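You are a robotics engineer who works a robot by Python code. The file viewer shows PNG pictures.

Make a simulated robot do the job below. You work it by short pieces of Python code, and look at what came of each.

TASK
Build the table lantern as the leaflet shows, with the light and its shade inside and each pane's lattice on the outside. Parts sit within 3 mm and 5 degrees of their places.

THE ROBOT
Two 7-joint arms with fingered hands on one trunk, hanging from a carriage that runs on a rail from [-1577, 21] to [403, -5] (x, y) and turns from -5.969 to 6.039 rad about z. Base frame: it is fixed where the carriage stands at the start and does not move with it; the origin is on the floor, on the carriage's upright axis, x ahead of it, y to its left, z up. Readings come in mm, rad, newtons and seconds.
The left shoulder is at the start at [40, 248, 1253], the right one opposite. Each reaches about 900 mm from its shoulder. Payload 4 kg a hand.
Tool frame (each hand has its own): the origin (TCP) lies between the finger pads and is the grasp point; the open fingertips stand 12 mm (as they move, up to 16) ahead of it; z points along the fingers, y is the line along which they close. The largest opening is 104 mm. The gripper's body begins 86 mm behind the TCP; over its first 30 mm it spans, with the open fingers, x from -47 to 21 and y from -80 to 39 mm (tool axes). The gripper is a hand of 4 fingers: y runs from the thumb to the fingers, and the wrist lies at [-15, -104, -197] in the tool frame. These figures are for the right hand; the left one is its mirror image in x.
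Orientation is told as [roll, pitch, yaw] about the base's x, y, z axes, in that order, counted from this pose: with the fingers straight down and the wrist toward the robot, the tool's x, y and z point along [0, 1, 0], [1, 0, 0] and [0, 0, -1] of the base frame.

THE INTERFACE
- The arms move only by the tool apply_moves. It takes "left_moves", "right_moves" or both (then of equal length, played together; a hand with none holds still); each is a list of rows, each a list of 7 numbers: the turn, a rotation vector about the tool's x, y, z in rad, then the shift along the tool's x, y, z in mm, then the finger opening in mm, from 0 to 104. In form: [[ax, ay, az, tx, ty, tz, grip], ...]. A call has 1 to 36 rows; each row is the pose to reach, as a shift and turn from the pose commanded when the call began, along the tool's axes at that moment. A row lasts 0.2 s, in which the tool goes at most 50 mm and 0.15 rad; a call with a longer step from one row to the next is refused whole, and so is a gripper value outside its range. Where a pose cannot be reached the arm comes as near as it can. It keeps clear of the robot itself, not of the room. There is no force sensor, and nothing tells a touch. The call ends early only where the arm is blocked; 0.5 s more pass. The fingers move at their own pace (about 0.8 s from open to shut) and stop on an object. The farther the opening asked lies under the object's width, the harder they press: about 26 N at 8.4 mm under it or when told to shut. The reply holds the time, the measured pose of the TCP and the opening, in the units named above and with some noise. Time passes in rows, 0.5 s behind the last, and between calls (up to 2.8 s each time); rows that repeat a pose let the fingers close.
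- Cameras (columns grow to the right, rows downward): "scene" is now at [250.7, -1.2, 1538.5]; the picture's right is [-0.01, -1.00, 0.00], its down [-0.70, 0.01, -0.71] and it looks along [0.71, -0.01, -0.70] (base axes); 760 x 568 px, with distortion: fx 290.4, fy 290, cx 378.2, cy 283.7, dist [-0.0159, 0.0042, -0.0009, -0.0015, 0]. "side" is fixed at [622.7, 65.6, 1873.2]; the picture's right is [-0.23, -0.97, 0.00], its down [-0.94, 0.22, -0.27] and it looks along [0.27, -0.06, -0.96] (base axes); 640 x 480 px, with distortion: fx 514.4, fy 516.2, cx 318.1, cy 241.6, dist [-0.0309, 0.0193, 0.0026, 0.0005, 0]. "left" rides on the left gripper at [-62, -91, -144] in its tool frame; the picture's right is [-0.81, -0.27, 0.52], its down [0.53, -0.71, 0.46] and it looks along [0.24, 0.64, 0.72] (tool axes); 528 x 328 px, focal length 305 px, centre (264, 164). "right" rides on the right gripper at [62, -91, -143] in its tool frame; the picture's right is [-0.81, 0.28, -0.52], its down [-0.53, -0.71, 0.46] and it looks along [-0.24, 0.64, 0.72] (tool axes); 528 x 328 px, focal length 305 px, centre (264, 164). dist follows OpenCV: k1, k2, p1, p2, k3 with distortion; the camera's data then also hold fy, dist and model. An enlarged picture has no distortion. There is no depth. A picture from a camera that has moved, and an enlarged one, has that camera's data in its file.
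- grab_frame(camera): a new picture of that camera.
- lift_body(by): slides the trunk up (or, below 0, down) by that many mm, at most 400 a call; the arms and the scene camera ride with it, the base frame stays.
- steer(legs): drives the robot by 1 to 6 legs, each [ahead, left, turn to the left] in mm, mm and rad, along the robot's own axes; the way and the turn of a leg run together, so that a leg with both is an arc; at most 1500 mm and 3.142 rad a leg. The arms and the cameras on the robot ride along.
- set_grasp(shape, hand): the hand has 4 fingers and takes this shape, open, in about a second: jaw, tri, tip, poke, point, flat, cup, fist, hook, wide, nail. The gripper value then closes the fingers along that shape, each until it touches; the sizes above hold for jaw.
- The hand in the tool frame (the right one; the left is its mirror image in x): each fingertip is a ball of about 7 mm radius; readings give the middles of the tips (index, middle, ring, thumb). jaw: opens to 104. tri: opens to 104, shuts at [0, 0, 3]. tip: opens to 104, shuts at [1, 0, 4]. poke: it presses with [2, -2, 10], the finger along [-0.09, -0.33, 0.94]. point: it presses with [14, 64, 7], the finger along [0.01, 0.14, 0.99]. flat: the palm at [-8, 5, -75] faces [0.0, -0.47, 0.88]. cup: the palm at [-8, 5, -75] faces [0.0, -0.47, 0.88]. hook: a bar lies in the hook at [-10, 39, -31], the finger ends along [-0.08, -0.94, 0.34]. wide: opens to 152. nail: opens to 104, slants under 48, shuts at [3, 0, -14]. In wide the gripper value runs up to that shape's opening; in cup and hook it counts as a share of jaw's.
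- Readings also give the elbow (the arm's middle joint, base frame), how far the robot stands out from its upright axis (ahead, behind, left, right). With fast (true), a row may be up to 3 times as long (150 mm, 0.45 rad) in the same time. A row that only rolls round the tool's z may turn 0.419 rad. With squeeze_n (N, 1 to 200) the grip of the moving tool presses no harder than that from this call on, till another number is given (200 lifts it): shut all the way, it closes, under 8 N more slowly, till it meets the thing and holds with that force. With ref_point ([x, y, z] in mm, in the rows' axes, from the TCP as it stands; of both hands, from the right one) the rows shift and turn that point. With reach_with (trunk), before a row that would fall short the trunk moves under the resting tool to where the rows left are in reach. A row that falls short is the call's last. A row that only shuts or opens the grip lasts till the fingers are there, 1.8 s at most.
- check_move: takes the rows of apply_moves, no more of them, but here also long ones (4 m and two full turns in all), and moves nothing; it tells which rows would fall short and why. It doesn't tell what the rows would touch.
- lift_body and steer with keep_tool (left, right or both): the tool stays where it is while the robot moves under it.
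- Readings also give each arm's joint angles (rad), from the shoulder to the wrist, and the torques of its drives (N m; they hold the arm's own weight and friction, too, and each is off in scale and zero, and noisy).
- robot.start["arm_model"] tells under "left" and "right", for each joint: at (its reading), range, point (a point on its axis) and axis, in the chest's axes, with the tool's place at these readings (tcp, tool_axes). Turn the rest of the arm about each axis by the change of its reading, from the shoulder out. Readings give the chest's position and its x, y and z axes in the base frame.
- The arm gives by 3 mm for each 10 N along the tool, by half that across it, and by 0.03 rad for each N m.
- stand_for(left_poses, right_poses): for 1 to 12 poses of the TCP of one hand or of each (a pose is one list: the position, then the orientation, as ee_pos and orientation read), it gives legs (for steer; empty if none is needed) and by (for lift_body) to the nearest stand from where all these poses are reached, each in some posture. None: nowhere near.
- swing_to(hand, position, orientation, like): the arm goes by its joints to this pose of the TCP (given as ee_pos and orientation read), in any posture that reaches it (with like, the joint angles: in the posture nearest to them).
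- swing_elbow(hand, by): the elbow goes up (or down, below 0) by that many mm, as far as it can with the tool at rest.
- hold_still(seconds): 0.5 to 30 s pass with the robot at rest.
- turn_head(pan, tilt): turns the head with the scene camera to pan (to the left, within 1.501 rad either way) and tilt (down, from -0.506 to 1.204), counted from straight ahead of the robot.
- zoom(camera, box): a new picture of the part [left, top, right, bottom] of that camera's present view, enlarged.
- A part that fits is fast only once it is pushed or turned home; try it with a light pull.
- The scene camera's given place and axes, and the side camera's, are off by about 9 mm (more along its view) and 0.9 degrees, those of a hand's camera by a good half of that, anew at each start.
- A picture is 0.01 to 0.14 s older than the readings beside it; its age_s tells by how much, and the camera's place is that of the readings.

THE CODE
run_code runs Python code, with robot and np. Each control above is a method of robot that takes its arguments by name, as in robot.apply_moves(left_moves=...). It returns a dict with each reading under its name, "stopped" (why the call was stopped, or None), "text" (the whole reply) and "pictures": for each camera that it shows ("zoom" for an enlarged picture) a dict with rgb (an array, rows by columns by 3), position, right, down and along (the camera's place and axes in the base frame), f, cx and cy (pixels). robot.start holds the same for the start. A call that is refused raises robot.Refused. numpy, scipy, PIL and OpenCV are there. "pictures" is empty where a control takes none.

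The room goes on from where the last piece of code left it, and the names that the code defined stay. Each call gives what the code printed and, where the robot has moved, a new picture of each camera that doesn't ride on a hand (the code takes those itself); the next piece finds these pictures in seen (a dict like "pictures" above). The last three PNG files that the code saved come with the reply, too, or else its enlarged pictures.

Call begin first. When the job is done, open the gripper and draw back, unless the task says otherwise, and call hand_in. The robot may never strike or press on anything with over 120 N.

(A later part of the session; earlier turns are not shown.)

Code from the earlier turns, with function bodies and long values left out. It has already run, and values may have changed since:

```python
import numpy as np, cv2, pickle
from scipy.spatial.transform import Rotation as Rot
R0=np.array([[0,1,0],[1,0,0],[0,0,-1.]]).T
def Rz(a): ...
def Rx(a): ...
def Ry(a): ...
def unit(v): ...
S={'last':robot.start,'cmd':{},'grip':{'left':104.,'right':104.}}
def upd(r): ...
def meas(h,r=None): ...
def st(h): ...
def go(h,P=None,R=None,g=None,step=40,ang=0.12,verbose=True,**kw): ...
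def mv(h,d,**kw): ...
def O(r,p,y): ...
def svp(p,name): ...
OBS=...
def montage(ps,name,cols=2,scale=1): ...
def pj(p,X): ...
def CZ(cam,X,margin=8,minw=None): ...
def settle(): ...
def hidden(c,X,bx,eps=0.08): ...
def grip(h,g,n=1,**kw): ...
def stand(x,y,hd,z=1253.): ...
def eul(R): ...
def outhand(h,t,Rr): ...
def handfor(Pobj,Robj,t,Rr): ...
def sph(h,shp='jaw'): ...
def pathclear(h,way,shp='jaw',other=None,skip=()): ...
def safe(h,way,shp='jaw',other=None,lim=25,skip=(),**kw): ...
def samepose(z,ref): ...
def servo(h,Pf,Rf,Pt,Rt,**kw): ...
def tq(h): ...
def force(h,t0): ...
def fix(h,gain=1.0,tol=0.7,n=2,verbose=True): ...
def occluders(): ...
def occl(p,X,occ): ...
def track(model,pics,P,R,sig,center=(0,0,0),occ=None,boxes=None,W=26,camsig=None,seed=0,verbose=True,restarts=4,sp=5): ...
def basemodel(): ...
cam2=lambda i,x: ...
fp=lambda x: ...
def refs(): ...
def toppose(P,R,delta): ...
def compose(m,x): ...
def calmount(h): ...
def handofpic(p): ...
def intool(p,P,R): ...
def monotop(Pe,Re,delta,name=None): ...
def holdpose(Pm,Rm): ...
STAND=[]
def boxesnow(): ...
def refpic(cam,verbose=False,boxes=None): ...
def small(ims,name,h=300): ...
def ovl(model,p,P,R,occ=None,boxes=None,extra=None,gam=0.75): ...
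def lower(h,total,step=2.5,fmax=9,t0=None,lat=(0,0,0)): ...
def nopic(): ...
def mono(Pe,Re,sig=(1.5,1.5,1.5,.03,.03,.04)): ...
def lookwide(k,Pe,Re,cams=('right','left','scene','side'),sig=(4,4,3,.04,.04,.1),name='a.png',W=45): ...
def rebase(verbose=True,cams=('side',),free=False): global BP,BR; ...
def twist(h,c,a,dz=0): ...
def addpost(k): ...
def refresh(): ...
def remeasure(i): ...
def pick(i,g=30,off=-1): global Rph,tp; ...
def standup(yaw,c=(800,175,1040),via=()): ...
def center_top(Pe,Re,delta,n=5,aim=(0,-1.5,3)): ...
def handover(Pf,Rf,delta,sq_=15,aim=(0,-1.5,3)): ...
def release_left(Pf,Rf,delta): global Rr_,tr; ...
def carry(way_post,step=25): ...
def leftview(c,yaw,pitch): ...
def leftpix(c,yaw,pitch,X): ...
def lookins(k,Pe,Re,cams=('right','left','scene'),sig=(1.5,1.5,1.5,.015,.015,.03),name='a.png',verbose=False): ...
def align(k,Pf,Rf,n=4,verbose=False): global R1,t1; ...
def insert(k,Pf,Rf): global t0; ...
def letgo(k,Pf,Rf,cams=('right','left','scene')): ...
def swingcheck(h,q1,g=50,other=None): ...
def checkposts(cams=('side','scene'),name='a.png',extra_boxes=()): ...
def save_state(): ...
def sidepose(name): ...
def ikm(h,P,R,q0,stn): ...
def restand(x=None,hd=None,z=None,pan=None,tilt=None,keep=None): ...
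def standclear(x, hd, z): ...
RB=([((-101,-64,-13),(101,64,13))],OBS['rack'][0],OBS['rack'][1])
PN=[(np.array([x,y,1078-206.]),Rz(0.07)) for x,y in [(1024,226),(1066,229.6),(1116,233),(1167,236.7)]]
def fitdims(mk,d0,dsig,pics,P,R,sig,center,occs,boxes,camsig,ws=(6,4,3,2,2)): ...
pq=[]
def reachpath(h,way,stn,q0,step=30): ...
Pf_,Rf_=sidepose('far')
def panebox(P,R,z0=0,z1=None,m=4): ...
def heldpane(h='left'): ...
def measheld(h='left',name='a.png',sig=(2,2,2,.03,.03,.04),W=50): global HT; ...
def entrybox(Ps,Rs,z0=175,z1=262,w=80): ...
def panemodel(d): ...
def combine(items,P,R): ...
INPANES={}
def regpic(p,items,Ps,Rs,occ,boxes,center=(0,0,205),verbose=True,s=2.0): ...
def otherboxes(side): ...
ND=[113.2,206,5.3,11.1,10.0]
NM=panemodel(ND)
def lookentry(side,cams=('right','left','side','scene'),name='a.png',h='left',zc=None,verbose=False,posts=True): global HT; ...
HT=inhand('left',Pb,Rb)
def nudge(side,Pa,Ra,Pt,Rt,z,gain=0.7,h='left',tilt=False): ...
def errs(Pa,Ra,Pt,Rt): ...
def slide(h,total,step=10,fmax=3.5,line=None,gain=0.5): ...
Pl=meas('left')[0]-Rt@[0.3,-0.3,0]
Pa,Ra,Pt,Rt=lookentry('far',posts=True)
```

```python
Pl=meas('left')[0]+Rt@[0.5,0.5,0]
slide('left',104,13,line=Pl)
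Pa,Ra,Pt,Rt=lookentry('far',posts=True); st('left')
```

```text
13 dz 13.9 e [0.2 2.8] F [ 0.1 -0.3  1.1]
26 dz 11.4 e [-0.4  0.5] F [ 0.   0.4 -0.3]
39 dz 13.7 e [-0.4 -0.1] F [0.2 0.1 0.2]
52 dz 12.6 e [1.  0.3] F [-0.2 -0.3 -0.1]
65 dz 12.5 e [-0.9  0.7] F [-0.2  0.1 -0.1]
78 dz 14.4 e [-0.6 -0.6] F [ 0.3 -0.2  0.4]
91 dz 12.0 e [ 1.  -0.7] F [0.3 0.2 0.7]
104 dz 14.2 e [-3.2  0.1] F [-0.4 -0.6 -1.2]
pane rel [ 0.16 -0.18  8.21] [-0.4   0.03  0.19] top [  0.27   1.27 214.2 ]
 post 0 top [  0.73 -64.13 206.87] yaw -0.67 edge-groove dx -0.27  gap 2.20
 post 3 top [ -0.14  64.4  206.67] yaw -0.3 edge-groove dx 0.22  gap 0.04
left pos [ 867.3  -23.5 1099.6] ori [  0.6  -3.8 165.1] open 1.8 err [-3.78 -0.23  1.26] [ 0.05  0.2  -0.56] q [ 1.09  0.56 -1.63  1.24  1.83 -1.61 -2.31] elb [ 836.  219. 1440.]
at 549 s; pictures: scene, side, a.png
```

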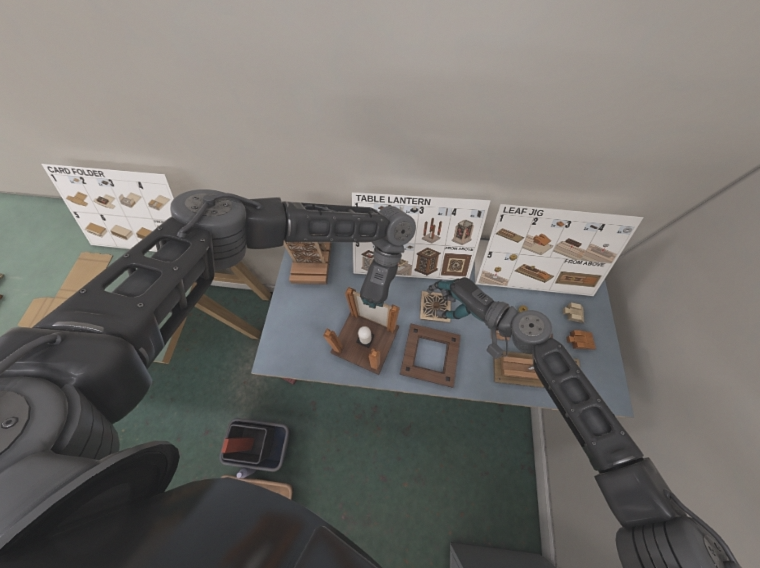

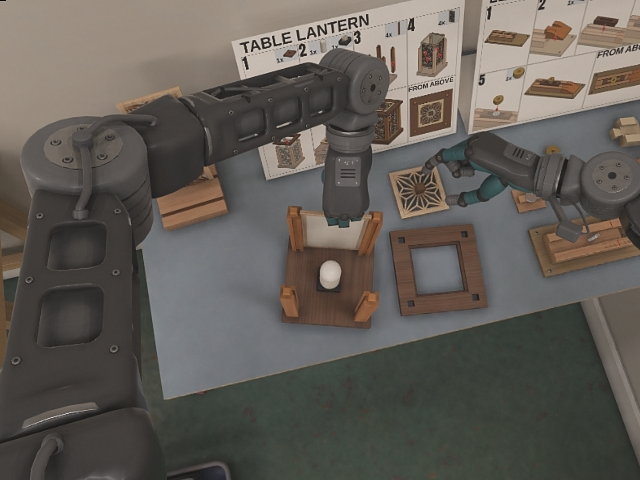

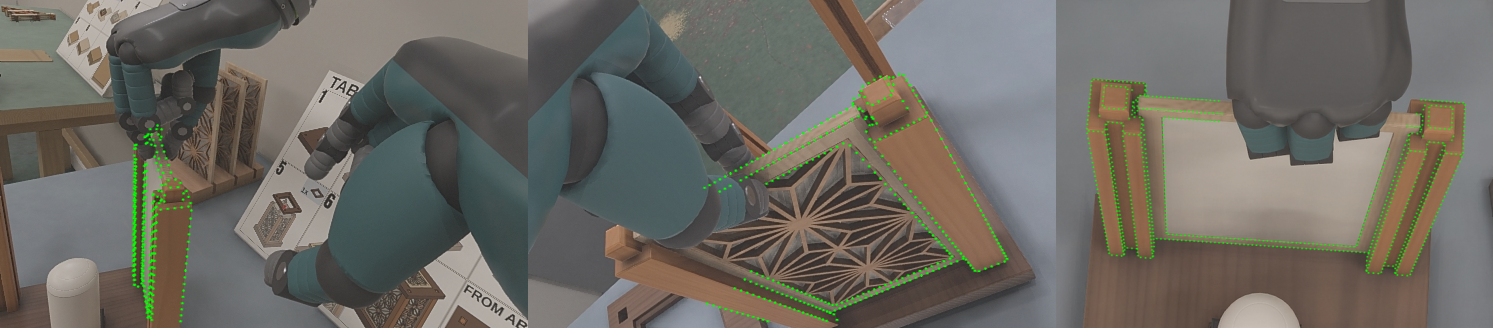

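```python
done,t0=lower('left',12,step=2,fmax=4,lat=[1.5,0,0]); st('left')
Pa,Ra,Pt,Rt=lookentry('far',posts=True)
```

```text
(2, np.float64(1.4), [0.2, 0.3, 1.2])
    (4, np.float64(5.3), [0.2, 0.6, 1.1])
    (6, np.float64(6.1), [0.3, 0.4, 1.9])
    (8, np.float64(9.0), [0.2, 0.3, 1.5])
    (10, np.float64(11.8), [0.0, 0.5, 4.8])
left pos [ 872.   -24.4 1087.8] ori [  0.7  -3.8 165.1] open 2.2 err [-0.58 -1.13 -0.54] [-0.06  0.23 -0.56] q [ 1.08  0.54 -1.63  1.19  1.83 -1.6  -2.34] elb [ 836.  214. 1435.]
pane rel [ 0.23 -0.13 -0.37] [-0.01 -0.28  0.49] top [ -0.76  -0.08 205.63]
 post 0 top [ -0.03 -64.07 206.69] yaw -0.42 edge-groove dx -0.26  gap 0.84
 post 3 top [ -0.16  64.24 206.78] yaw -0.41 edge-groove dx -1.09  gap 1.17
at 554 s; pictures: scene, side, a.png
```

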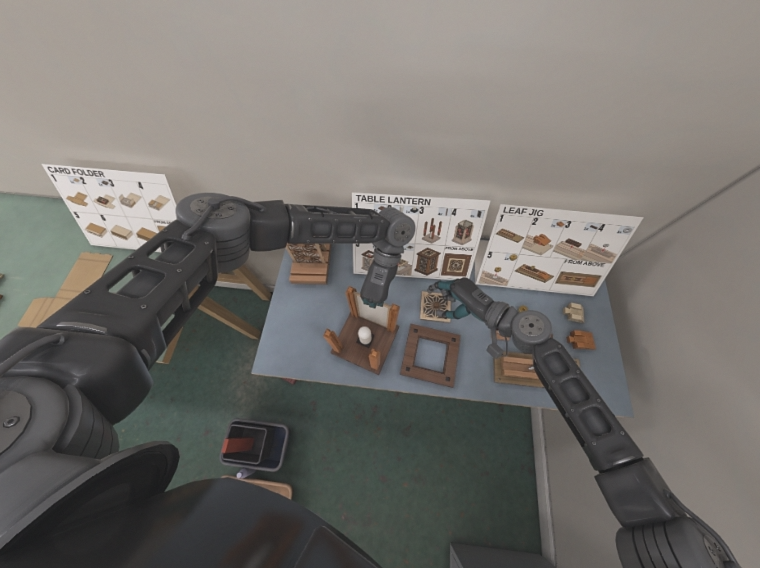

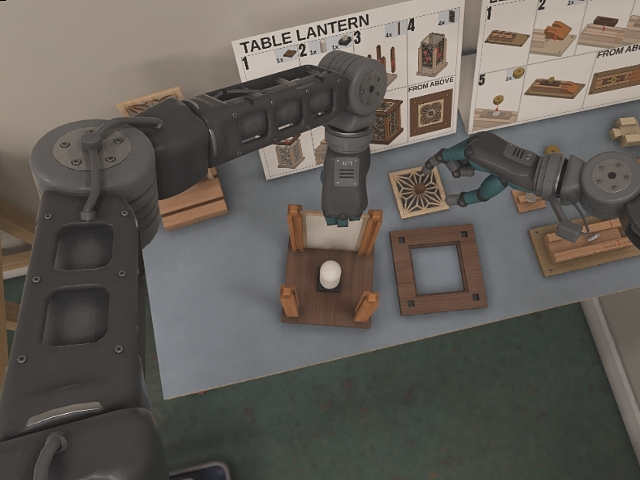

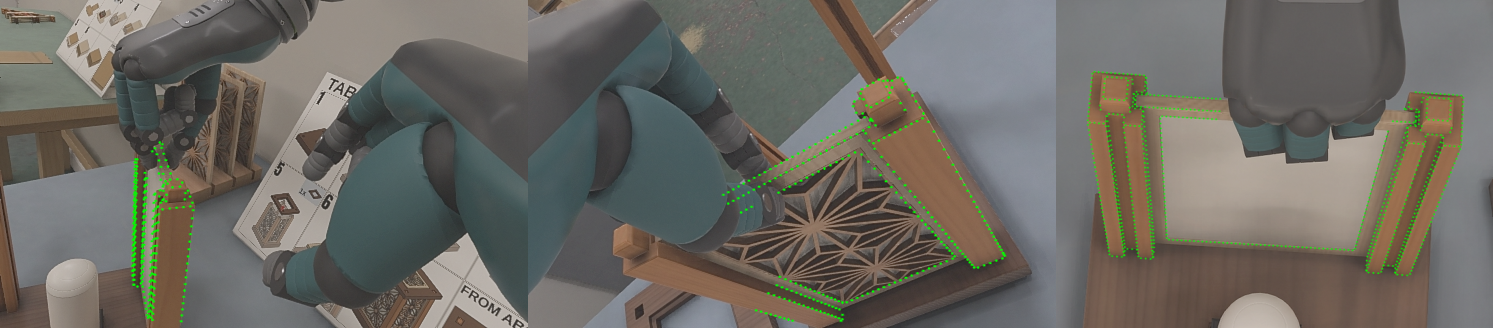

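```python
mv('left',[-0.7,0,0.7],verbose=False)
grip('left',12); grip('left',24); mv('left',[0,0,30],step=6,verbose=False); mv('left',[0,0,170],step=30)
INPANES['far']=sidepose('far'); OBS['p_far']=(Pf_+[0,0,103],Rf_,np.array([3,57,103.]))
def checkpanes(cams=('side','scene')):
    occ=occluders(); inb={k:(NM[1],*v) for k,v in INPANES.items()}; rf={c:refpic(c,boxes=STAND+list(inb.values())) for c in cams}
    for k,(Ps,Rs) in INPANES.items():
        ps=[samepose(CZ(c,panebox(Ps,Rs),margin=3),rf[c]) for c in cams]
        Pa,Ra=track(NM,ps,Ps,Rs,(1,1,1.5,.005,.005,.015),(0,0,200),occ,boxesnow()+[v for j,v in inb.items() if j!=k],camsig={c:1e-4 for c in cams},verbose=False)
        print(k,'bottom',Rs.T@(Pa-Ps),'top',Rs.T@(Pa+Ra@[0,0,206]-Ps),'yaw',eul(Rs.T@Ra)[2])
def inboxes(): return [(NM[1],*v) for v in INPANES.values()]
rebase(); checkposts(extra_boxes=inboxes()); checkpanes(); nopic()
```

```text
left pos [ 872.8  -25.6 1286.7] ori [  0.6  -3.5 165.4] open 23.8 err [ 0.92 -2.33 -2.34] [-0.02 -0.07 -0.33] q [ 1.33  0.71 -1.5   1.55  2.01 -1.83 -2.06] elb [ 854.  260. 1518.]
track 3.82 [('side', 283, 0.22, [-0.0, 0.0])]
base moved [-0.04  0.01  0.  ] -0.02
0 foot [ 0.02 -0.02  0.38] top [-0.74 -0.44  0.37] yaw 0.41
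1 foot [-0.16 -0.04  0.3 ] top [-0.76 -0.41  0.29] yaw -0.51
2 foot [-0.19  0.18  0.44] top [-1.02 -0.36  0.44] yaw 0.08
3 foot [-0.52  0.24  0.58] top [-0.94 -0.31  0.58] yaw 0.68
far bottom [ 0.34 -0.18  0.53] top [  0.92   0.25 206.53] yaw -0.09
at 559 s; pictures: scene, side, n.png
```

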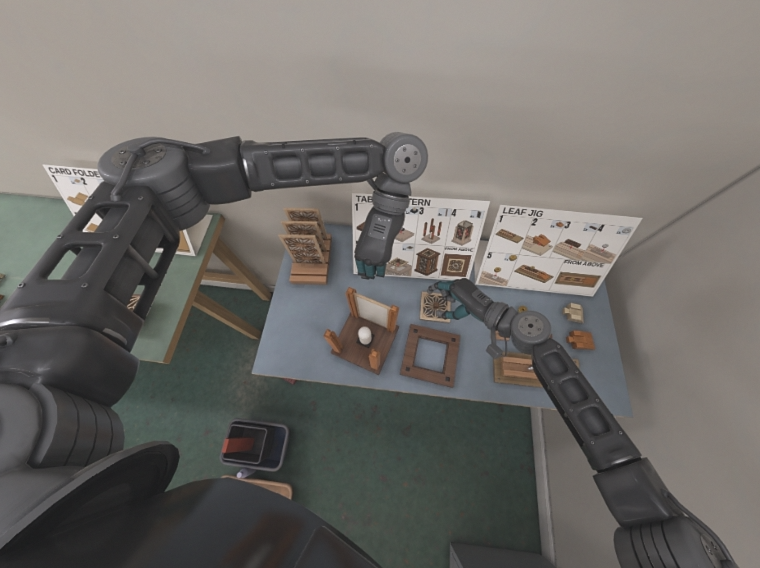

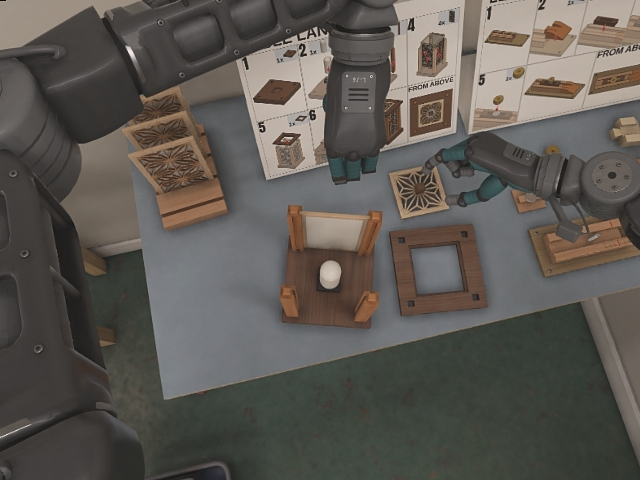

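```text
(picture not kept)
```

```python
save_state()
tops={1:[1066,229.6,1072.],2:[1117,233,1072.],3:[1168,236.7,1072.]}
yawof={'left':-105,'right':75,'near':-15}
for side in ('left','right','near'):
    Ps,Rs=sidepose(side); y=yawof[side]; Rh=O(0,0,y)@Rx(np.radians(0))
    Ph,Rh=handfor(Ps,Rs,*HT)
    way=[(np.array([1000,200,1340.]),O(0,0,4)),(Ph+[0,0,250],Rh),(Ph+[0,0,205],Rh),(Ph,Rh)]
    for x,hd,z in [(400,-0.45,1576),(400,-0.2,1576),(400,0,1576),(320,-0.3,1576),(250,-0.3,1576),(250,0,1576),(250,-0.3,1480),(250,0,1480),(200,-0.3,1480),(180,-0.5,1520)]:
        w,qs_=reachpath('left',way,stand(x,-5,hd,z),np.array([1.08,1.69,-1.19,2.17,0.96,-1.15,1.17])); print(side,x,hd,z,w,qs_[-2],qs_[-1])
for k in (1,2,3):
    way=[(np.array(tops[k]),O(0,0,4)),(np.array(tops[k])+[0,0,60],O(0,0,4)),(np.array([1000,200,1340.]),O(0,0,4))]
    print(k,[(s,reachpath('left',way,stand(s[0],-5,s[1],s[2]),np.array([0.81,1.31,-1.57,1.72,0.33,-0.74,1.67]))[0].tolist()) for s in [(400,-0.45,1576),(400,-0.2,1576),(400,0,1576),(320,-0.3,1576),(250,-0.3,1480),(250,0,1480)]])
```

```text
left 400 -0.45 1576 [0.   0.16] [ 1.77  1.53 -2.07  2.26  1.94 -0.82 -0.92] [ 1.23  1.22 -2.07  1.9   2.09 -0.38 -1.35]
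left 400 -0.2 1576 [0.   0.35] [ 1.45  1.12 -1.69  2.06  1.96 -0.88 -0.93] [ 1.09  0.92 -1.79  1.71  1.94 -0.61 -1.27]
left 400 0 1576 [0.   0.52] [ 1.05  0.78 -1.2   1.88  1.75 -1.19 -0.91] [ 0.79  0.64 -1.32  1.53  1.64 -0.97 -1.25]
left 320 -0.3 1576 [0.   0.55] [ 1.06  1.13 -1.21  1.86  1.92 -1.08 -1.01] [ 0.8   0.93 -1.33  1.51  1.89 -0.84 -1.35]
left 250 -0.3 1576 [0.   0.75] [ 1.12  0.99 -1.2   1.57  1.95 -1.19 -1.13] [ 0.88  0.78 -1.3   1.19  1.97 -0.98 -1.5 ]
left 250 0 1576 [0.   0.52] [ 1.12  0.42 -1.04  1.19  1.72 -1.43 -1.22] [ 0.97  0.21 -1.17  0.67  1.75 -1.22 -1.66]
left 250 -0.3 1480 [0.  0.5] [ 1.07  0.93 -0.88  1.6   1.86 -1.44 -0.97] [ 0.79  0.85 -0.97  1.42  1.76 -1.18 -1.27]
left 250 0 1480 [0.  0.5] [ 1.34  0.47 -1.17  1.23  1.91 -1.46 -1.13] [ 1.08  0.38 -1.25  1.01  1.83 -1.25 -1.42]
left 200 -0.3 1480 [0.  0.5] [ 1.24  0.86 -1.05  1.36  1.93 -1.44 -1.1 ] [ 0.97  0.76 -1.13  1.16  1.89 -1.2  -1.4 ]
left 180 -0.5 1520 [0.  0.6] [ 1.06  1.18 -0.99  1.48  2.   -1.33 -1.16] [ 0.81  1.   -1.1   1.21  2.02 -1.08 -1.49]
right 400 -0.45 1576 [3.34 0.  ] [ 2.33 -0.19 -2.54  1.93  2.33 -1.22  3.  ] [ 1.62 -0.12 -2.57  1.46  1.95 -1.31  3.  ]
right 400 -0.2 1576 [0.93 0.  ] [ 2.13 -0.22 -2.29  1.72  2.09 -1.47  3.  ] [ 1.6  -0.38 -2.57  1.33  1.91 -1.33  3.  ]
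right 400 0 1576 [0.01 0.01] [ 1.96 -0.3  -2.13  1.56  1.9  -1.65  2.94] [ 1.07 -0.21 -1.91  1.18  0.99 -1.88  2.85]
right 320 -0.3 1576 [0.01 0.02] [ 1.97  0.03 -2.26  1.62  1.88 -1.62  2.93] [ 1.3   0.05 -2.09  1.25  1.31 -1.69  2.94]
right 250 -0.3 1576 [0.01 0.22] [ 1.86  0.07 -2.23  1.4   1.76 -1.69  2.76] [ 1.28  0.01 -2.07  0.98  1.29 -1.64  2.72]
right 250 0 1576 [0.94 0.  ] [ 1.71 -0.3  -2.09  0.99  1.6  -1.77  2.51] [ 0.99 -0.4  -1.57  0.48  0.58 -1.67  2.33]
right 250 -0.3 1480 [0.   0.22] [ 2.1   0.06 -2.26  1.44  1.93 -1.73  2.66] [ 1.56  0.07 -2.16  1.24  1.51 -1.68  2.79]
right 250 0 1480 [0.   0.05] [ 1.95 -0.3  -2.11  1.04  1.8  -1.8   2.45] [ 1.39 -0.35 -2.04  0.78  1.3  -1.73  2.48]
right 200 -0.3 1480 [0.  0.2] [ 2.    0.06 -2.23  1.24  1.83 -1.77  2.54] [ 1.51  0.03 -2.13  1.03  1.46 -1.67  2.62]
right 180 -0.5 1520 [0.   0.21] [ 1.96  0.36 -2.25  1.42  1.73 -1.77  2.66] [ 1.45  0.31 -2.11  1.15  1.4  -1.64  2.71]
near 400 -0.45 1576 [6.7 0. ] [ 1.96  0.54 -2.27  2.51  0.96 -1.52  2.24] [ 0.93  0.88 -2.07  2.27 -0.11 -1.5   2.04]
near 400 -0.2 1576 [2.8 0. ] [ 1.82  0.58 -2.12  2.51  0.73 -1.46  2.02] [ 1.03  0.68 -2.07  2.16 -0.02 -1.39  1.89]
near 400 0 1576 [0.   0.01] [ 1.55  0.57 -1.9   2.46  0.59 -1.48  1.76] [ 1.08  0.51 -2.07  2.06  0.05 -1.29  1.79]
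near 320 -0.3 1576 [0.29 0.  ] [ 1.62  0.95 -1.97  2.49  0.58 -1.41  1.74] [ 1.14  0.79 -2.07  2.08  0.08 -1.24  1.9 ]
near 250 -0.3 1576 [0.   0.18] [ 1.26  1.01 -1.55  2.3   0.59 -1.37  1.43] [ 0.97  0.84 -1.76  1.93  0.14 -1.1   1.64]
near 250 0 1576 [0.   0.43] [ 1.01  0.58 -1.27  2.05  0.52 -1.43  1.08] [ 0.75  0.51 -1.43  1.7   0.16 -1.05  1.18]
near 250 -0.3 1480 [0.   0.17] [ 1.67  1.03 -1.66  2.35  0.9  -1.4   1.42] [ 1.34  0.91 -1.94  2.15  0.36 -1.18  1.67]
near 250 0 1480 [0.   0.42] [ 1.41  0.61 -1.4   2.09  0.83 -1.44  1.19] [ 1.11  0.58 -1.64  1.91  0.4  -1.16  1.32]
near 200 -0.3 1480 [0.   0.32] [ 1.43  1.   -1.41  2.2   0.87 -1.41  1.24] [ 1.13  0.92 -1.65  2.01  0.4  -1.13  1.45]
near 180 -0.5 1520 [0.   0.21] [ 1.44  1.31 -1.55  2.3   0.79 -1.31  1.33] [ 1.15  1.13 -1.81  2.03  0.29 -1.04  1.66]
1 [((400, -0.45, 1576), [0.0, 0.28]), ((400, -0.2, 1576), [0.0, 0.48]), ((400, 0, 1576), [0.0, 0.62]), ((320, -0.3, 1576), [0.0, 0.7]), ((250, -0.3, 1480), [0.0, 0.64]), ((250, 0, 1480), [1.94, 0.15])]
2 [((400, -0.45, 1576), [0.0, 0.28]), ((400, -0.2, 1576), [0.0, 0.48]), ((400, 0, 1576), [0.0, 0.61]), ((320, -0.3, 1576), [0.0, 0.66]), ((250, -0.3, 1480), [0.4, 0.15]), ((250, 0, 1480), [5.95, 0.15])]
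3 [((400, -0.45, 1576), [0.0, 0.28]), ((400, -0.2, 1576), [0.0, 0.48]), ((400, 0, 1576), [1.3, 0.15]), ((320, -0.3, 1576), [1.98, 0.15]), ((250, -0.3, 1480), [4.34, 0.15]), ((250, 0, 1480), [10.11, 0.15])]
at 559 s; pictures: none, as the robot has not moved
```

```python
safe('left',[(np.array([890,60,1330.]),O(0,0,-130),None),(np.array([930,140,1350.]),O(0,0,-70),None)],'tip',other=sph('right','tip'))
safe('left',[(np.array([1000,180,1380.]),O(0,0,-5),None)],'tip',other=sph('right','tip'))
safe('right',[(np.array([800,-300,1250.]),O(10,-15,25),None),(np.array([740,-420,1380.]),O(0,0,10),None)],'tip',other=sph('left','tip'))
for l in standclear(250,-0.3,1490): print(l)
nopic()
```

```text
path {} 0.0 every row is in reach
left pos [ 930.7  137.2 1351.1] ori [ -0.1   0.2 -70.1] open 23.8 err [ 0.7 -2.8  1.1] [ 0.14  0.11 -0.13] q [ 1.22  1.7  -1.32  2.17  1.8  -0.86 -0.41] elb [ 672.  498. 1586.]
path {} 0.0 every row is in reach
left pos [ 999.9  178.5 1381. ] ori [-0.1  0.4 -5. ] open 23.8 err [-0.1 -1.5  1. ] [-0.02  0.4  -0.04] q [ 1.25  1.63 -1.25  2.21  1.05 -1.21  1.05] elb [ 692.  490. 1579.]
path {} 0.0 every row is in reach
right pos [ 743.4 -420.8 1380.6] ori [0.2 0.  9.8] open 44.3 err [ 3.4 -0.8  0.6] [ 0.17  0.03 -0.2 ] q [ 1.56  1.26 -1.55  2.14  1.39 -0.96  0.32] elb [ 309. -572. 1574.]
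{'left': ('wall', 209), 'right': ('rwall', 173)}
{'left': ('wall', 247), 'right': ('rwall', 173)}
{'left': ('wall', 284), 'right': ('rwall', 173)}
{'left': ('post0', 286), 'right': ('rwall', 173)}
{'left': ('post1', 282), 'right': ('rwall', 173)}
{'left': ('post1', 288), 'right': ('rwall', 170)}
{'left': ('post1', 296), 'right': ('rwall', 168)}
{'left': ('post1', 304), 'right': ('rwall', 167)}
{'left': ('post1', 246), 'right': ('rwall', 166)}
at 568 s; pictures: scene, side, n.png
```

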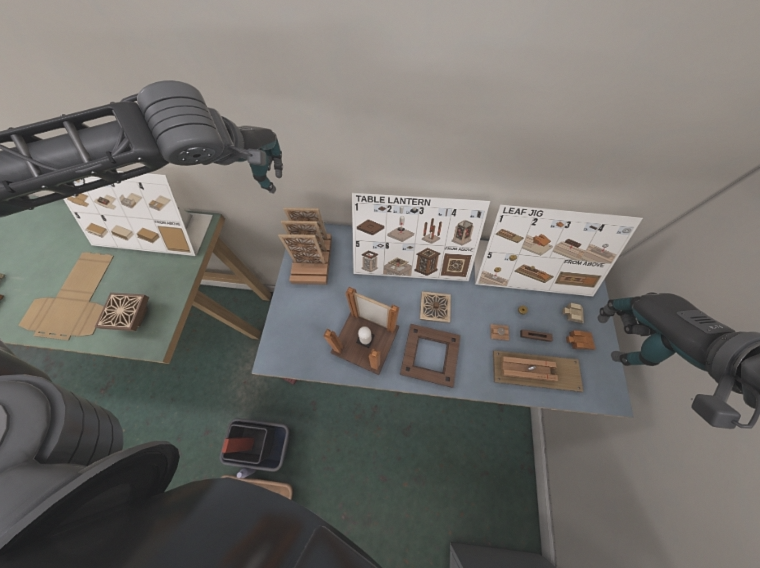

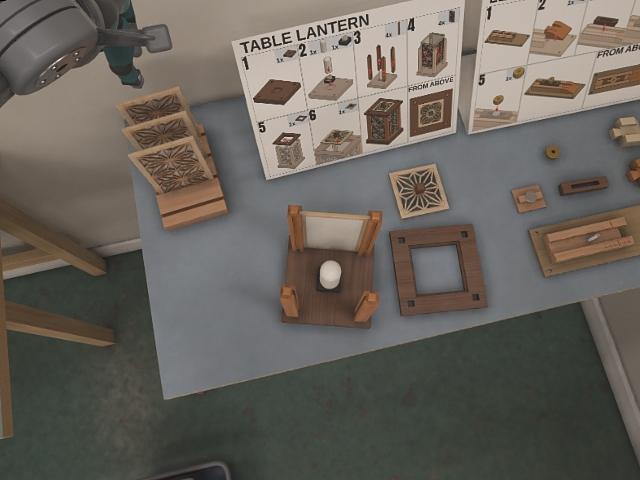

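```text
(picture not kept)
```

```python
restand(255,-0.3,1490,0.3,1.1)
def abovepane(k,top0):
    safe('left',[(np.array(top0)+[-20,0,150],O(0,0,3.6),24),(np.array(top0)+[0,0,50],O(0,0,3.6),24)],'tip',other=sph('right','tip'))
    fix('left',verbose=False)
    R=Rz(np.radians(3.8))@Ry(np.radians(1.0)); P=np.array(top0)-R@[0,0,206]
    pl=CZ('left',panebox(P,R,120),margin=10); occ=occluders()
    Pa,Ra=track(NM,[pl],P,R,(3,3,2,.008,.02,.015),(0,0,200),occ,[RB],camsig={'left':1e-5},W=40)
    print('top',Pa+Ra@[0,0,206],eul(Ra)); svp(dict(rgb=ovl(NM,pl,Pa,Ra,occ,[RB])),'a.png')
    return Pa,Ra
PN[1]=abovepane(1,[1066,230,1076.5])
```

```text
stand [249.5, -6.0, -0.296] [247.4, -2.5, 1491.7]
left pos [ 816.8  267.  1294. ] ori [0.1 0.4 3. ] open 23.8 err [0. 0. 0.] [ 0. -0.  0.] q [ 1.26  1.63 -1.26  2.22  1.04 -1.21  1.05] elb [ 468.  528. 1498.]
right pos [ 652.  -362.5 1296.7] ori [ 0.1  0.  18.2] open 44.3 err [0. 0. 0.] [-0. -0.  0.] q [ 1.56  1.26 -1.55  2.14  1.39 -0.96  0.32] elb [ 247. -579. 1490.]
path {'pane1': 38, 'pane2': 44} 0.0 every row is in reach
left pos [1065.6  232.9 1130.4] ori [0.1 0.3 3.6] open 23.8 err [-0.4  2.9  3.9] [ 0.04  0.35 -0.05] q [ 1.16  0.83 -1.32  1.    0.97 -0.84  0.7 ] elb [ 638.  363. 1402.]
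track 4.72 [('left', 277, 0.22, [-0.0, -0.0])]
top [1064.33  232.23 1077.65] [ 0.01 -1.5   3.64]
at 578 s; pictures: scene, side, a.png
```

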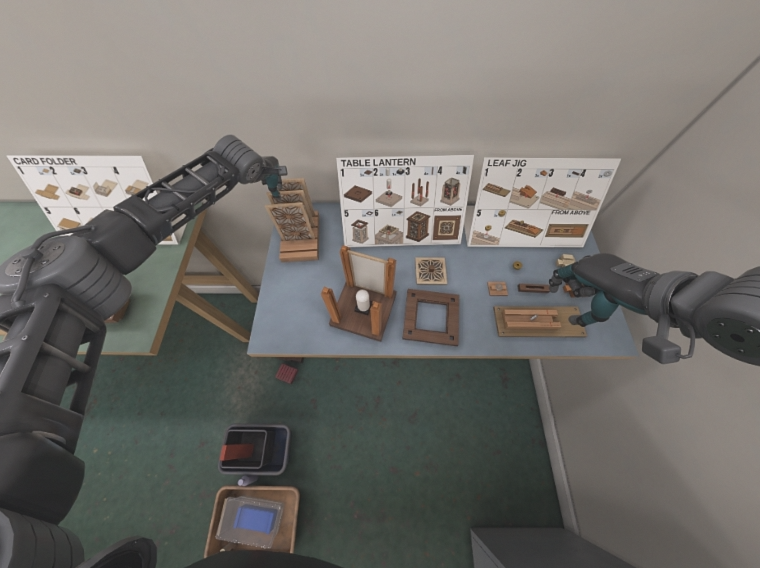

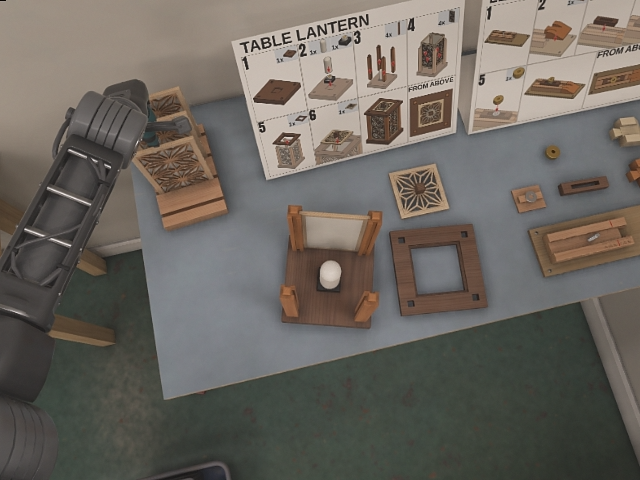

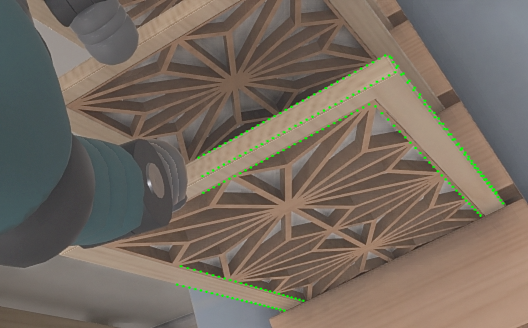

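```python
def pickpane(k):
    global HT
    Pa,Ra=PN[k]; top=Pa+Ra@[0,0,206]; up=Pa+[0,0,206]; aim=0.5*(top+up); aim[2]=top[2]
    Rg=O(0,-2,eul(Ra)[2])
    go('left',aim+[0,0,30],Rg,22,verbose=False); fix('left',verbose=False)
    go('left',aim+[0,0,-4.5],Rg,22,step=10,verbose=False); fix('left')
    pl=CZ('left',panebox(Pa,Ra,150),margin=10); occ=occluders()
    Pb,Rb=track(NM,[pl],Pa,Ra,(1.5,1.5,1.5,.005,.01,.01),(0,0,200),occ,[RB],camsig={'left':1e-5},W=30)
    t,Rr=intool(pl,Pb+Rb@[0,0,206],Rb); print('top in tool',t,eul(R0@Rr))
    assert abs(t[0])<4 and abs(t[1])<8 and -9<t[2]<-1.5
    t0=tq('left'); grip('left',0,squeeze_n=15); settle(); print(S['last']['left_opening'],S['last']['left_fingertips'],force('left',t0))
    mv('left',[0,0,8],step=4,verbose=False); print(force('left',t0)); mv('left',[0,0,32],step=6,verbose=False); print(S['last']['left_opening'],S['last']['left_fingertips'],force('left',t0))
    OBS.pop('pane%d'%k)
    HT=(np.array([1.5,-12,201.3]),R0.T@Rz(np.radians(-2.5))@Ry(np.radians(3.2)))
    HT=measheld()
pickpane(1)
```

```text
left pos [1068.1  232.7 1073. ] ori [-0.2 -2.1  3.8] open 22.1 err [ 1.09  0.29 -0.15] [-0.16 -0.13  0.19] q [ 1.07  0.76 -1.32  0.9   0.89 -0.7   0.76] elb [ 638.  349. 1375.]
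track 4.57 [('left', 243, 0.27, [-0.0, -0.0])]
top in tool [-0.88 -4.82 -4.52] [0.36 0.21 0.07]
0.0 [[-2.4, 5.5, 3.9], [8.2, -4.2, -53.4], [25.4, -7.0, -61.8], [0.1, -9.6, 3.2]] [ 1.25  0.08 -1.35]
[ 1.76 -0.16 -2.43]
0.0 [[-2.4, 5.5, 3.9], [7.3, -1.5, -59.7], [25.4, -5.8, -66.2], [0.5, -9.6, 1.9]] [ 0.13  0.38 -0.51]
track 4.09 [('left', 342, 0.65, [-0.0, -0.0])]
in tool: top [-1.7  -1.66 -0.96] bottom [  6.3  -19.14 204.14] rot [  1.32   5.19 -10.31]  world eul [ 1.56  3.06 -6.61]
at 588 s; pictures: scene, side, a.png
```

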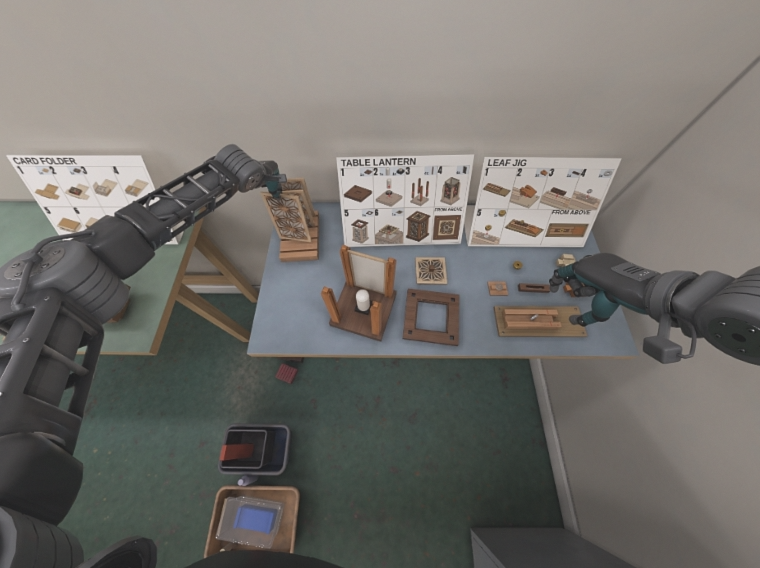

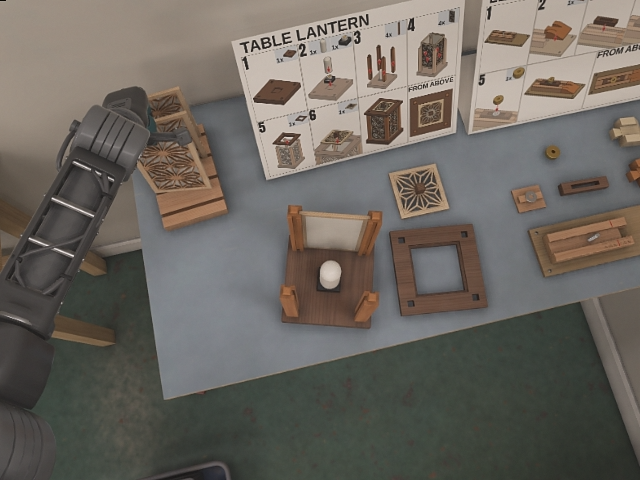

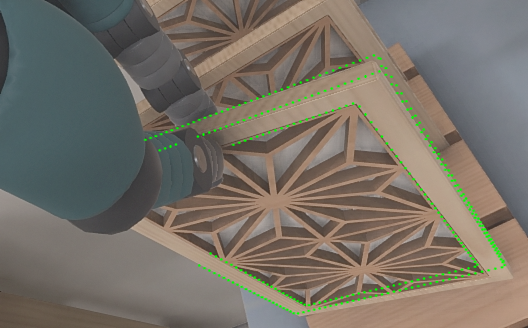

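```python
HT=(np.array([4,-19,202.]),R0.T@Rz(np.radians(-12))@Ry(np.radians(5)))
for i in range(3):
    HT=measheld(sig=(2,2,2,.03,.04,.07),W=60); upd(robot.hold_still(seconds=1)); print('    ',S['last']['left_opening'],S['last']['left_fingertips'][0],S['last']['left_fingertips'][3])
```

```text
track 4.29 [('left', 376, 0.43, [-0.0, -0.0])]
in tool: top [-0.88 -3.64 -5.75] bottom [  5.18 -21.1  199.42] rot [  0.6    5.11 -12.44]  world eul [ 0.92  2.99 -8.73]
     0.0 [-2.4, 5.5, 3.9] [0.4, -8.4, 2.1]
track 4.5 [('left', 377, 0.44, [-0.0, -0.0])]
in tool: top [-1.23 -3.98 -6.07] bottom [  4.31 -20.62 199.18] rot [  0.61   4.85 -11.26]  world eul [ 0.87  2.75 -7.55]
     0.0 [-2.4, 5.5, 3.9] [0.4, -8.8, 3.0]
track 4.54 [('left', 386, 0.17, [0.0, 0.0])]
in tool: top [-1.12 -1.88 -2.11] bottom [  3.45 -21.84 202.87] rot [  0.18   5.7  -11.04]  world eul [ 0.44  3.6  -7.32]
     0.0 [-1.6, 6.1, 4.5] [-1.2, -9.4, 3.1]
at 591 s; pictures: scene, side, a.png
```

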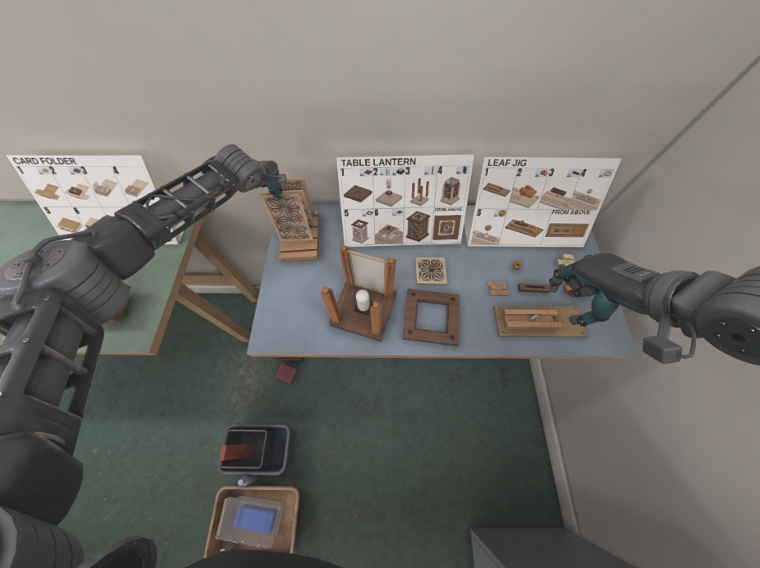

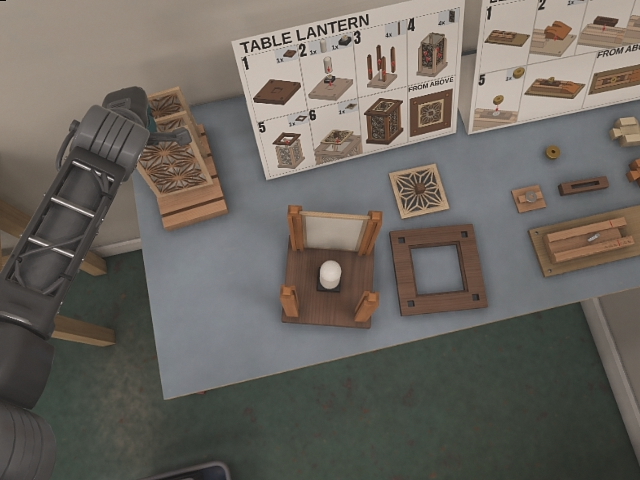

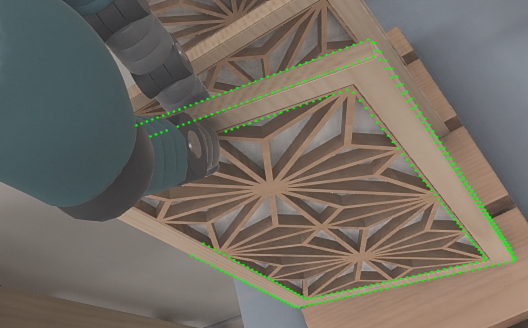

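```python
for i in range(6):
    upd(robot.hold_still(seconds=1.5)); HT=measheld(sig=(.7,.7,.7,.01,.012,.03),W=30); print('    ',S['last']['left_opening'],S['last']['left_fingertips'][0],S['last']['left_fingertips'][3])
```

```text
track 3.96 [('left', 351, 0.5, [-0.0, -0.0])]
in tool: top [-2.28  0.53 -2.15] bottom [  0.76 -16.91 203.09] rot [ 0.37  4.92 -5.62]  world eul [ 0.43  2.8  -1.92]
     0.0 [-1.6, 6.1, 4.5] [-1.2, -9.4, 3.1]
track 4.22 [('left', 349, 0.62, [0.0, -0.0])]
in tool: top [-2.15  0.42  1.37] bottom [  1.12 -12.17 206.96] rot [ 0.75  3.54 -2.6 ]  world eul [0.7  1.42 1.1 ]
     0.0 [-1.6, 6.1, 4.5] [-1.2, -9.4, 3.1]
track 4.36 [('left', 343, 0.69, [-0.0, -0.0])]
in tool: top [-2.05  1.71  3.9 ] bottom [  1.32 -11.67 209.44] rot [ 0.81  3.76 -2.06]  world eul [0.73 1.64 1.64]
     0.0 [-1.6, 6.1, 4.5] [-1.2, -9.4, 3.1]
track 4.32 [('left', 324, 0.56, [0.0, -0.0])]
in tool: top [-1.92  3.37  6.57] bottom [  1.61 -10.83 212.05] rot [ 0.9   3.97 -1.11]  world eul [0.8  1.85 2.58]
     0.0 [-1.6, 6.1, 4.5] [-1.2, -9.4, 3.1]
track 4.37 [('left', 323, 0.49, [0.0, -0.0])]
in tool: top [-1.79  4.77  9.04] bottom [  1.66 -11.81 214.34] rot [ 0.88  4.63 -0.95]  world eul [0.77 2.51 2.74]
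     0.0 [-1.6, 6.1, 4.5] [-1.2, -9.4, 3.1]
track 4.36 [('left', 339, 0.47, [0.0, -0.0])]
in tool: top [-1.74  7.57 12.55] bottom [  1.22 -15.94 217.18] rot [ 0.56  6.58 -2.32]  world eul [0.5  4.46 1.37]
     0.0 [-1.6, 6.1, 4.5] [-1.2, -9.4, 3.1]
at 600 s; pictures: scene, side, a.png
```

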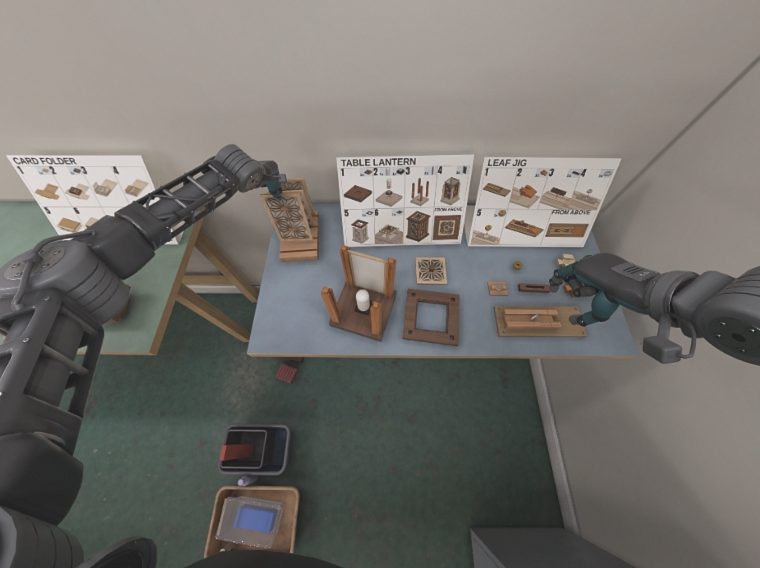

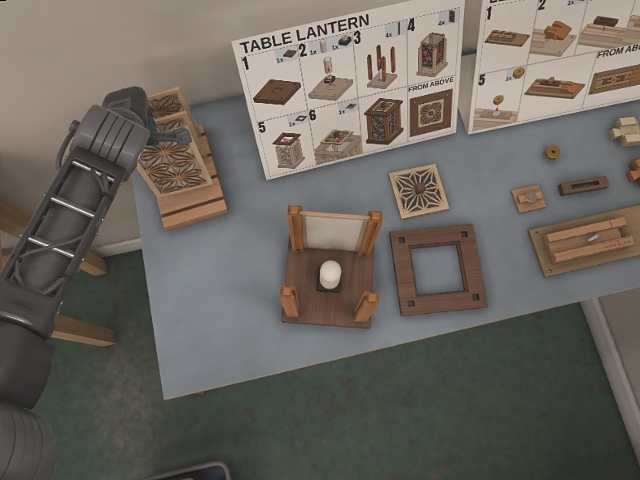

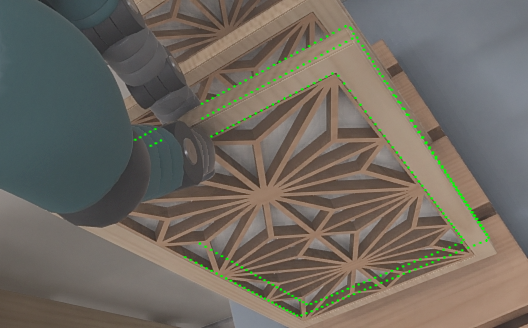

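```python
def latticesegs(w,H,r,x,bw=1.8,trim=7):
    A=lambda y,z:np.array([x,y,z],float); cw=w-2*r; ch=(H-2*r)/2; bars=[]
    for c in range(2):
        z0=r+c*ch; C_=np.array([0,z0+ch/2]); ring=[(-1,-1),(0,-1),(1,-1),(1,0),(1,1),(0,1),(-1,1),(-1,0)]
        V=[C_+np.array([a*cw/2,b*ch/2]) for a,b in ring]
        for i in range(8):
            a,b=V[i],V[(i+1)%8]; bars.append((C_,a,10,6))
            la,lb,lc=np.linalg.norm(b-C_),np.linalg.norm(a-C_),np.linalg.norm(a-b); I=(la*a+lb*b+lc*C_)/(la+lb+lc)
            bars+=[(C_,I,10,2),(a,I,6,2),(b,I,6,2)]
    bars.append((np.array([-cw/2,H/2]),np.array([0,H/2]),6,6)); bars.append((np.array([cw/2,H/2]),np.array([0,H/2]),6,6))
    s=[]
    for a,b,t0,t1 in bars:
        d=unit(b-a); n=np.array([-d[1],d[0]])
        for sg in (-1,1): s.append((A(*(a+d*t0+sg*n*bw/2)),A(*(b-d*t1+sg*n*bw/2))))
    return s
P0=np.array([1015.5,225.5,1074.5-206]); R0p=Rz(np.radians(3.5))@Ry(np.radians(1.3))
Pa,Ra=track(NM,[pq[0]],P0,R0p,(1,1,1,.005,.01,.01),(0,0,190),None,[RB],camsig={'left':1e-6},W=10)
yy,zz=np.meshgrid(np.arange(60,-60,-0.25),np.arange(210,40,-0.25))
Xr=np.c_[np.full(yy.size,-2.5),yy.ravel(),zz.ravel()]@Ra.T+Pa; uv=pj(pq[0],Xr).astype(np.float32)
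im=cv2.remap(pq[0]['rgb'],uv[:,0].reshape(yy.shape),uv[:,1].reshape(yy.shape),cv2.INTER_CUBIC); im2=im.copy()
for a,b in latticesegs(113.2,206,10,-2.5):
    f=lambda X:(int((60-X[1])*4*16),int((210-X[2])*4*16)); cv2.line(im2,f(a),f(b),(0,255,0),1,cv2.LINE_AA,4)
montage([im,im2],'a.png',2)
```

```text
track 4.76 [('left', 268, 0.23, [0.0, 0.0])]
at 600 s; pictures: a.png
```

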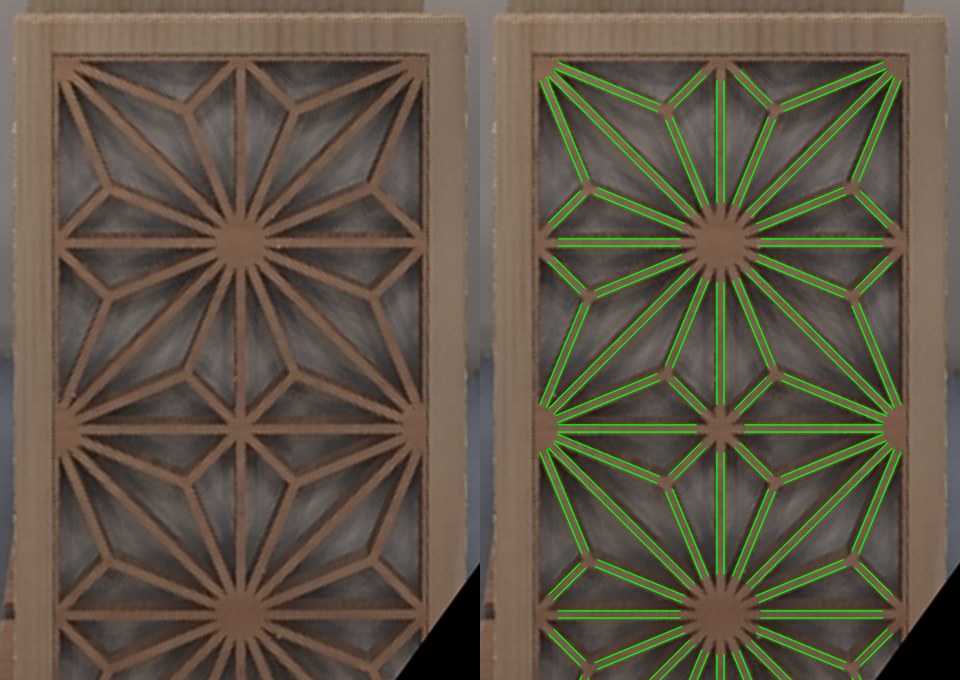

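```python
LAT=latticesegs(113.2,206,10,-2.45,bw=2.3,)
_c=[( (a+c)/2,(b+d)/2) for (a,b),(c,d) in zip(LAT[0::2],LAT[1::2])]
LPTS=np.concatenate([a+(b-a)*np.linspace(0,1,max(2,int(np.linalg.norm(b-a)/5)))[:,None] for a,b in _c])
_n=panemodel(ND); NML=(_n[0]+latticesegs(113.2,206,10,-2.65,bw=2.3),_n[1])
def lattfit(p,P,R,sig,center=(0,0,198),occ=None,seed=0,boxes=None):
    rng=np.random.default_rng(seed); im=p['rgb'].astype(np.float32); F=im[...,0]*1.0-im[...,2]*0.7
    F=np.minimum(F,np.percentile(F,90)); H,W=F.shape
    Xw=LPTS@R.T+P; ok=np.ones(len(Xw),bool) if not occ else ~occl(p,Xw,occ); uv=pj(p,Xw); ok&=(uv[:,0]>0)&(uv[:,0]<W)&(uv[:,1]>0)&(uv[:,1]<H)
    for (bm,Pb,Rb) in (boxes or []): ok&=~hidden(Rb.T@(p['position']-Pb),(Xw-Pb)@Rb,bm)
    X=LPTS[ok]-np.array(center); c0=np.array(center,float); sig=np.array(sig,float)
    Fs={s:cv2.GaussianBlur(F,(0,0),s)-cv2.GaussianBlur(F,(0,0),max(10,3*s)) for s in (5,3,1.5,0.8)}
    Rc=p['_R']
    def score(xs,s):
        Rs=Rot.from_rotvec(xs[:,3:]).as_matrix(); Y=np.einsum('nij,kj->nki',Rs,X)+c0+xs[:,None,:3]
        Yc=(Y@R.T+P-p['position'])@Rc; u=np.clip(p['f']*Yc[...,0]/Yc[...,2]+p['cx']+.5,0,W-1).astype(int); v=np.clip(p['f']*Yc[...,1]/Yc[...,2]+p['cy']+.5,0,H-1).astype(int)
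        return Fs[s][v,u].mean(1)-0.01*((xs/sig)**2).sum(1)
    xs=rng.normal(size=(9000,6))*sig; sc=np.concatenate([score(xs[i:i+1500],5) for i in range(0,9000,1500)]); top=xs[np.argsort(-sc)[:30]]; sd=sig*0.35
    for it in range(22):
        s=5 if it<2 else 3 if it<7 else 1.5 if it<14 else 0.8
        c=top[:,None,:]+rng.normal(size=(len(top),50,6))*sd*rng.uniform(0.1,1,(len(top),50,1)); c[:,0]=top
        sc=score(c.reshape(-1,6),s).reshape(len(top),-1); top=c[np.arange(len(top)),sc.argmax(1)]; sc=sc.max(1); sd=sd*0.87
        if it in(5,10,15): k=np.argsort(-sc)[:len(top)//2]; top=top[k]; sc=sc[k]
    x=top[sc.argmax()]; Rn=R@Rot.from_rotvec(x[3:]).as_matrix(); return P+R@(c0+x[:3])-Rn@c0,Rn,sc.max()
HTN=(np.array([1.5,-14,201.5]),R0.T@Rz(np.radians(-5))@Ry(np.radians(4)))
def measheld(h='left',name='a.png',sig=(1.2,1.5,1.5,.015,.03,.08),nominal=True):
    P,R=outhand(h,*(HTN if nominal else HT)); p=CZ(h,panebox(P,R,0),margin=4); occ=occluders()
    Pa,Ra,sc=lattfit(p,P,R,sig,occ=occ)
    Pa,Ra=track(NML,[p],Pa,Ra,(.4,.4,.4,.003,.003,.005),(0,0,150),occ,None,camsig={h:1e-5},W=6,restarts=1,verbose=False)
    t,Rr=intool(p,Pa,Ra); print('score %.1f in tool: top'%sc,t+Rr@[0,0,206],'bottom',t,'rot',eul(R0@Rr),' world eul',eul(Ra))
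    if name: svp(dict(rgb=ovl(NML,p,Pa,Ra,occ)),name)
    return t,Rr
import time; t_=time.time()
for i in range(3):
    upd(robot.hold_still(seconds=1.0)); HT=measheld()
print(time.time()-t_)
```

```text
score 17.9 in tool: top [-1.82 -1.61 -2.68] bottom [  0.99 -25.67 201.89] rot [ 0.45  6.74 -2.84]  world eul [0.41 4.62 0.85]
score 18.5 in tool: top [-1.42 -1.81 -2.62] bottom [  2.61 -24.06 202.13] rot [1.14 6.2  0.16]  world eul [0.98 4.08 3.84]
score 18.6 in tool: top [-1.19 -1.85 -2.73] bottom [  3.61 -24.23 201.99] rot [ 1.23  6.26 -0.95]  world eul [1.12 4.14 2.73]
19.56984281539917
at 603 s; pictures: scene, side, a.png
```

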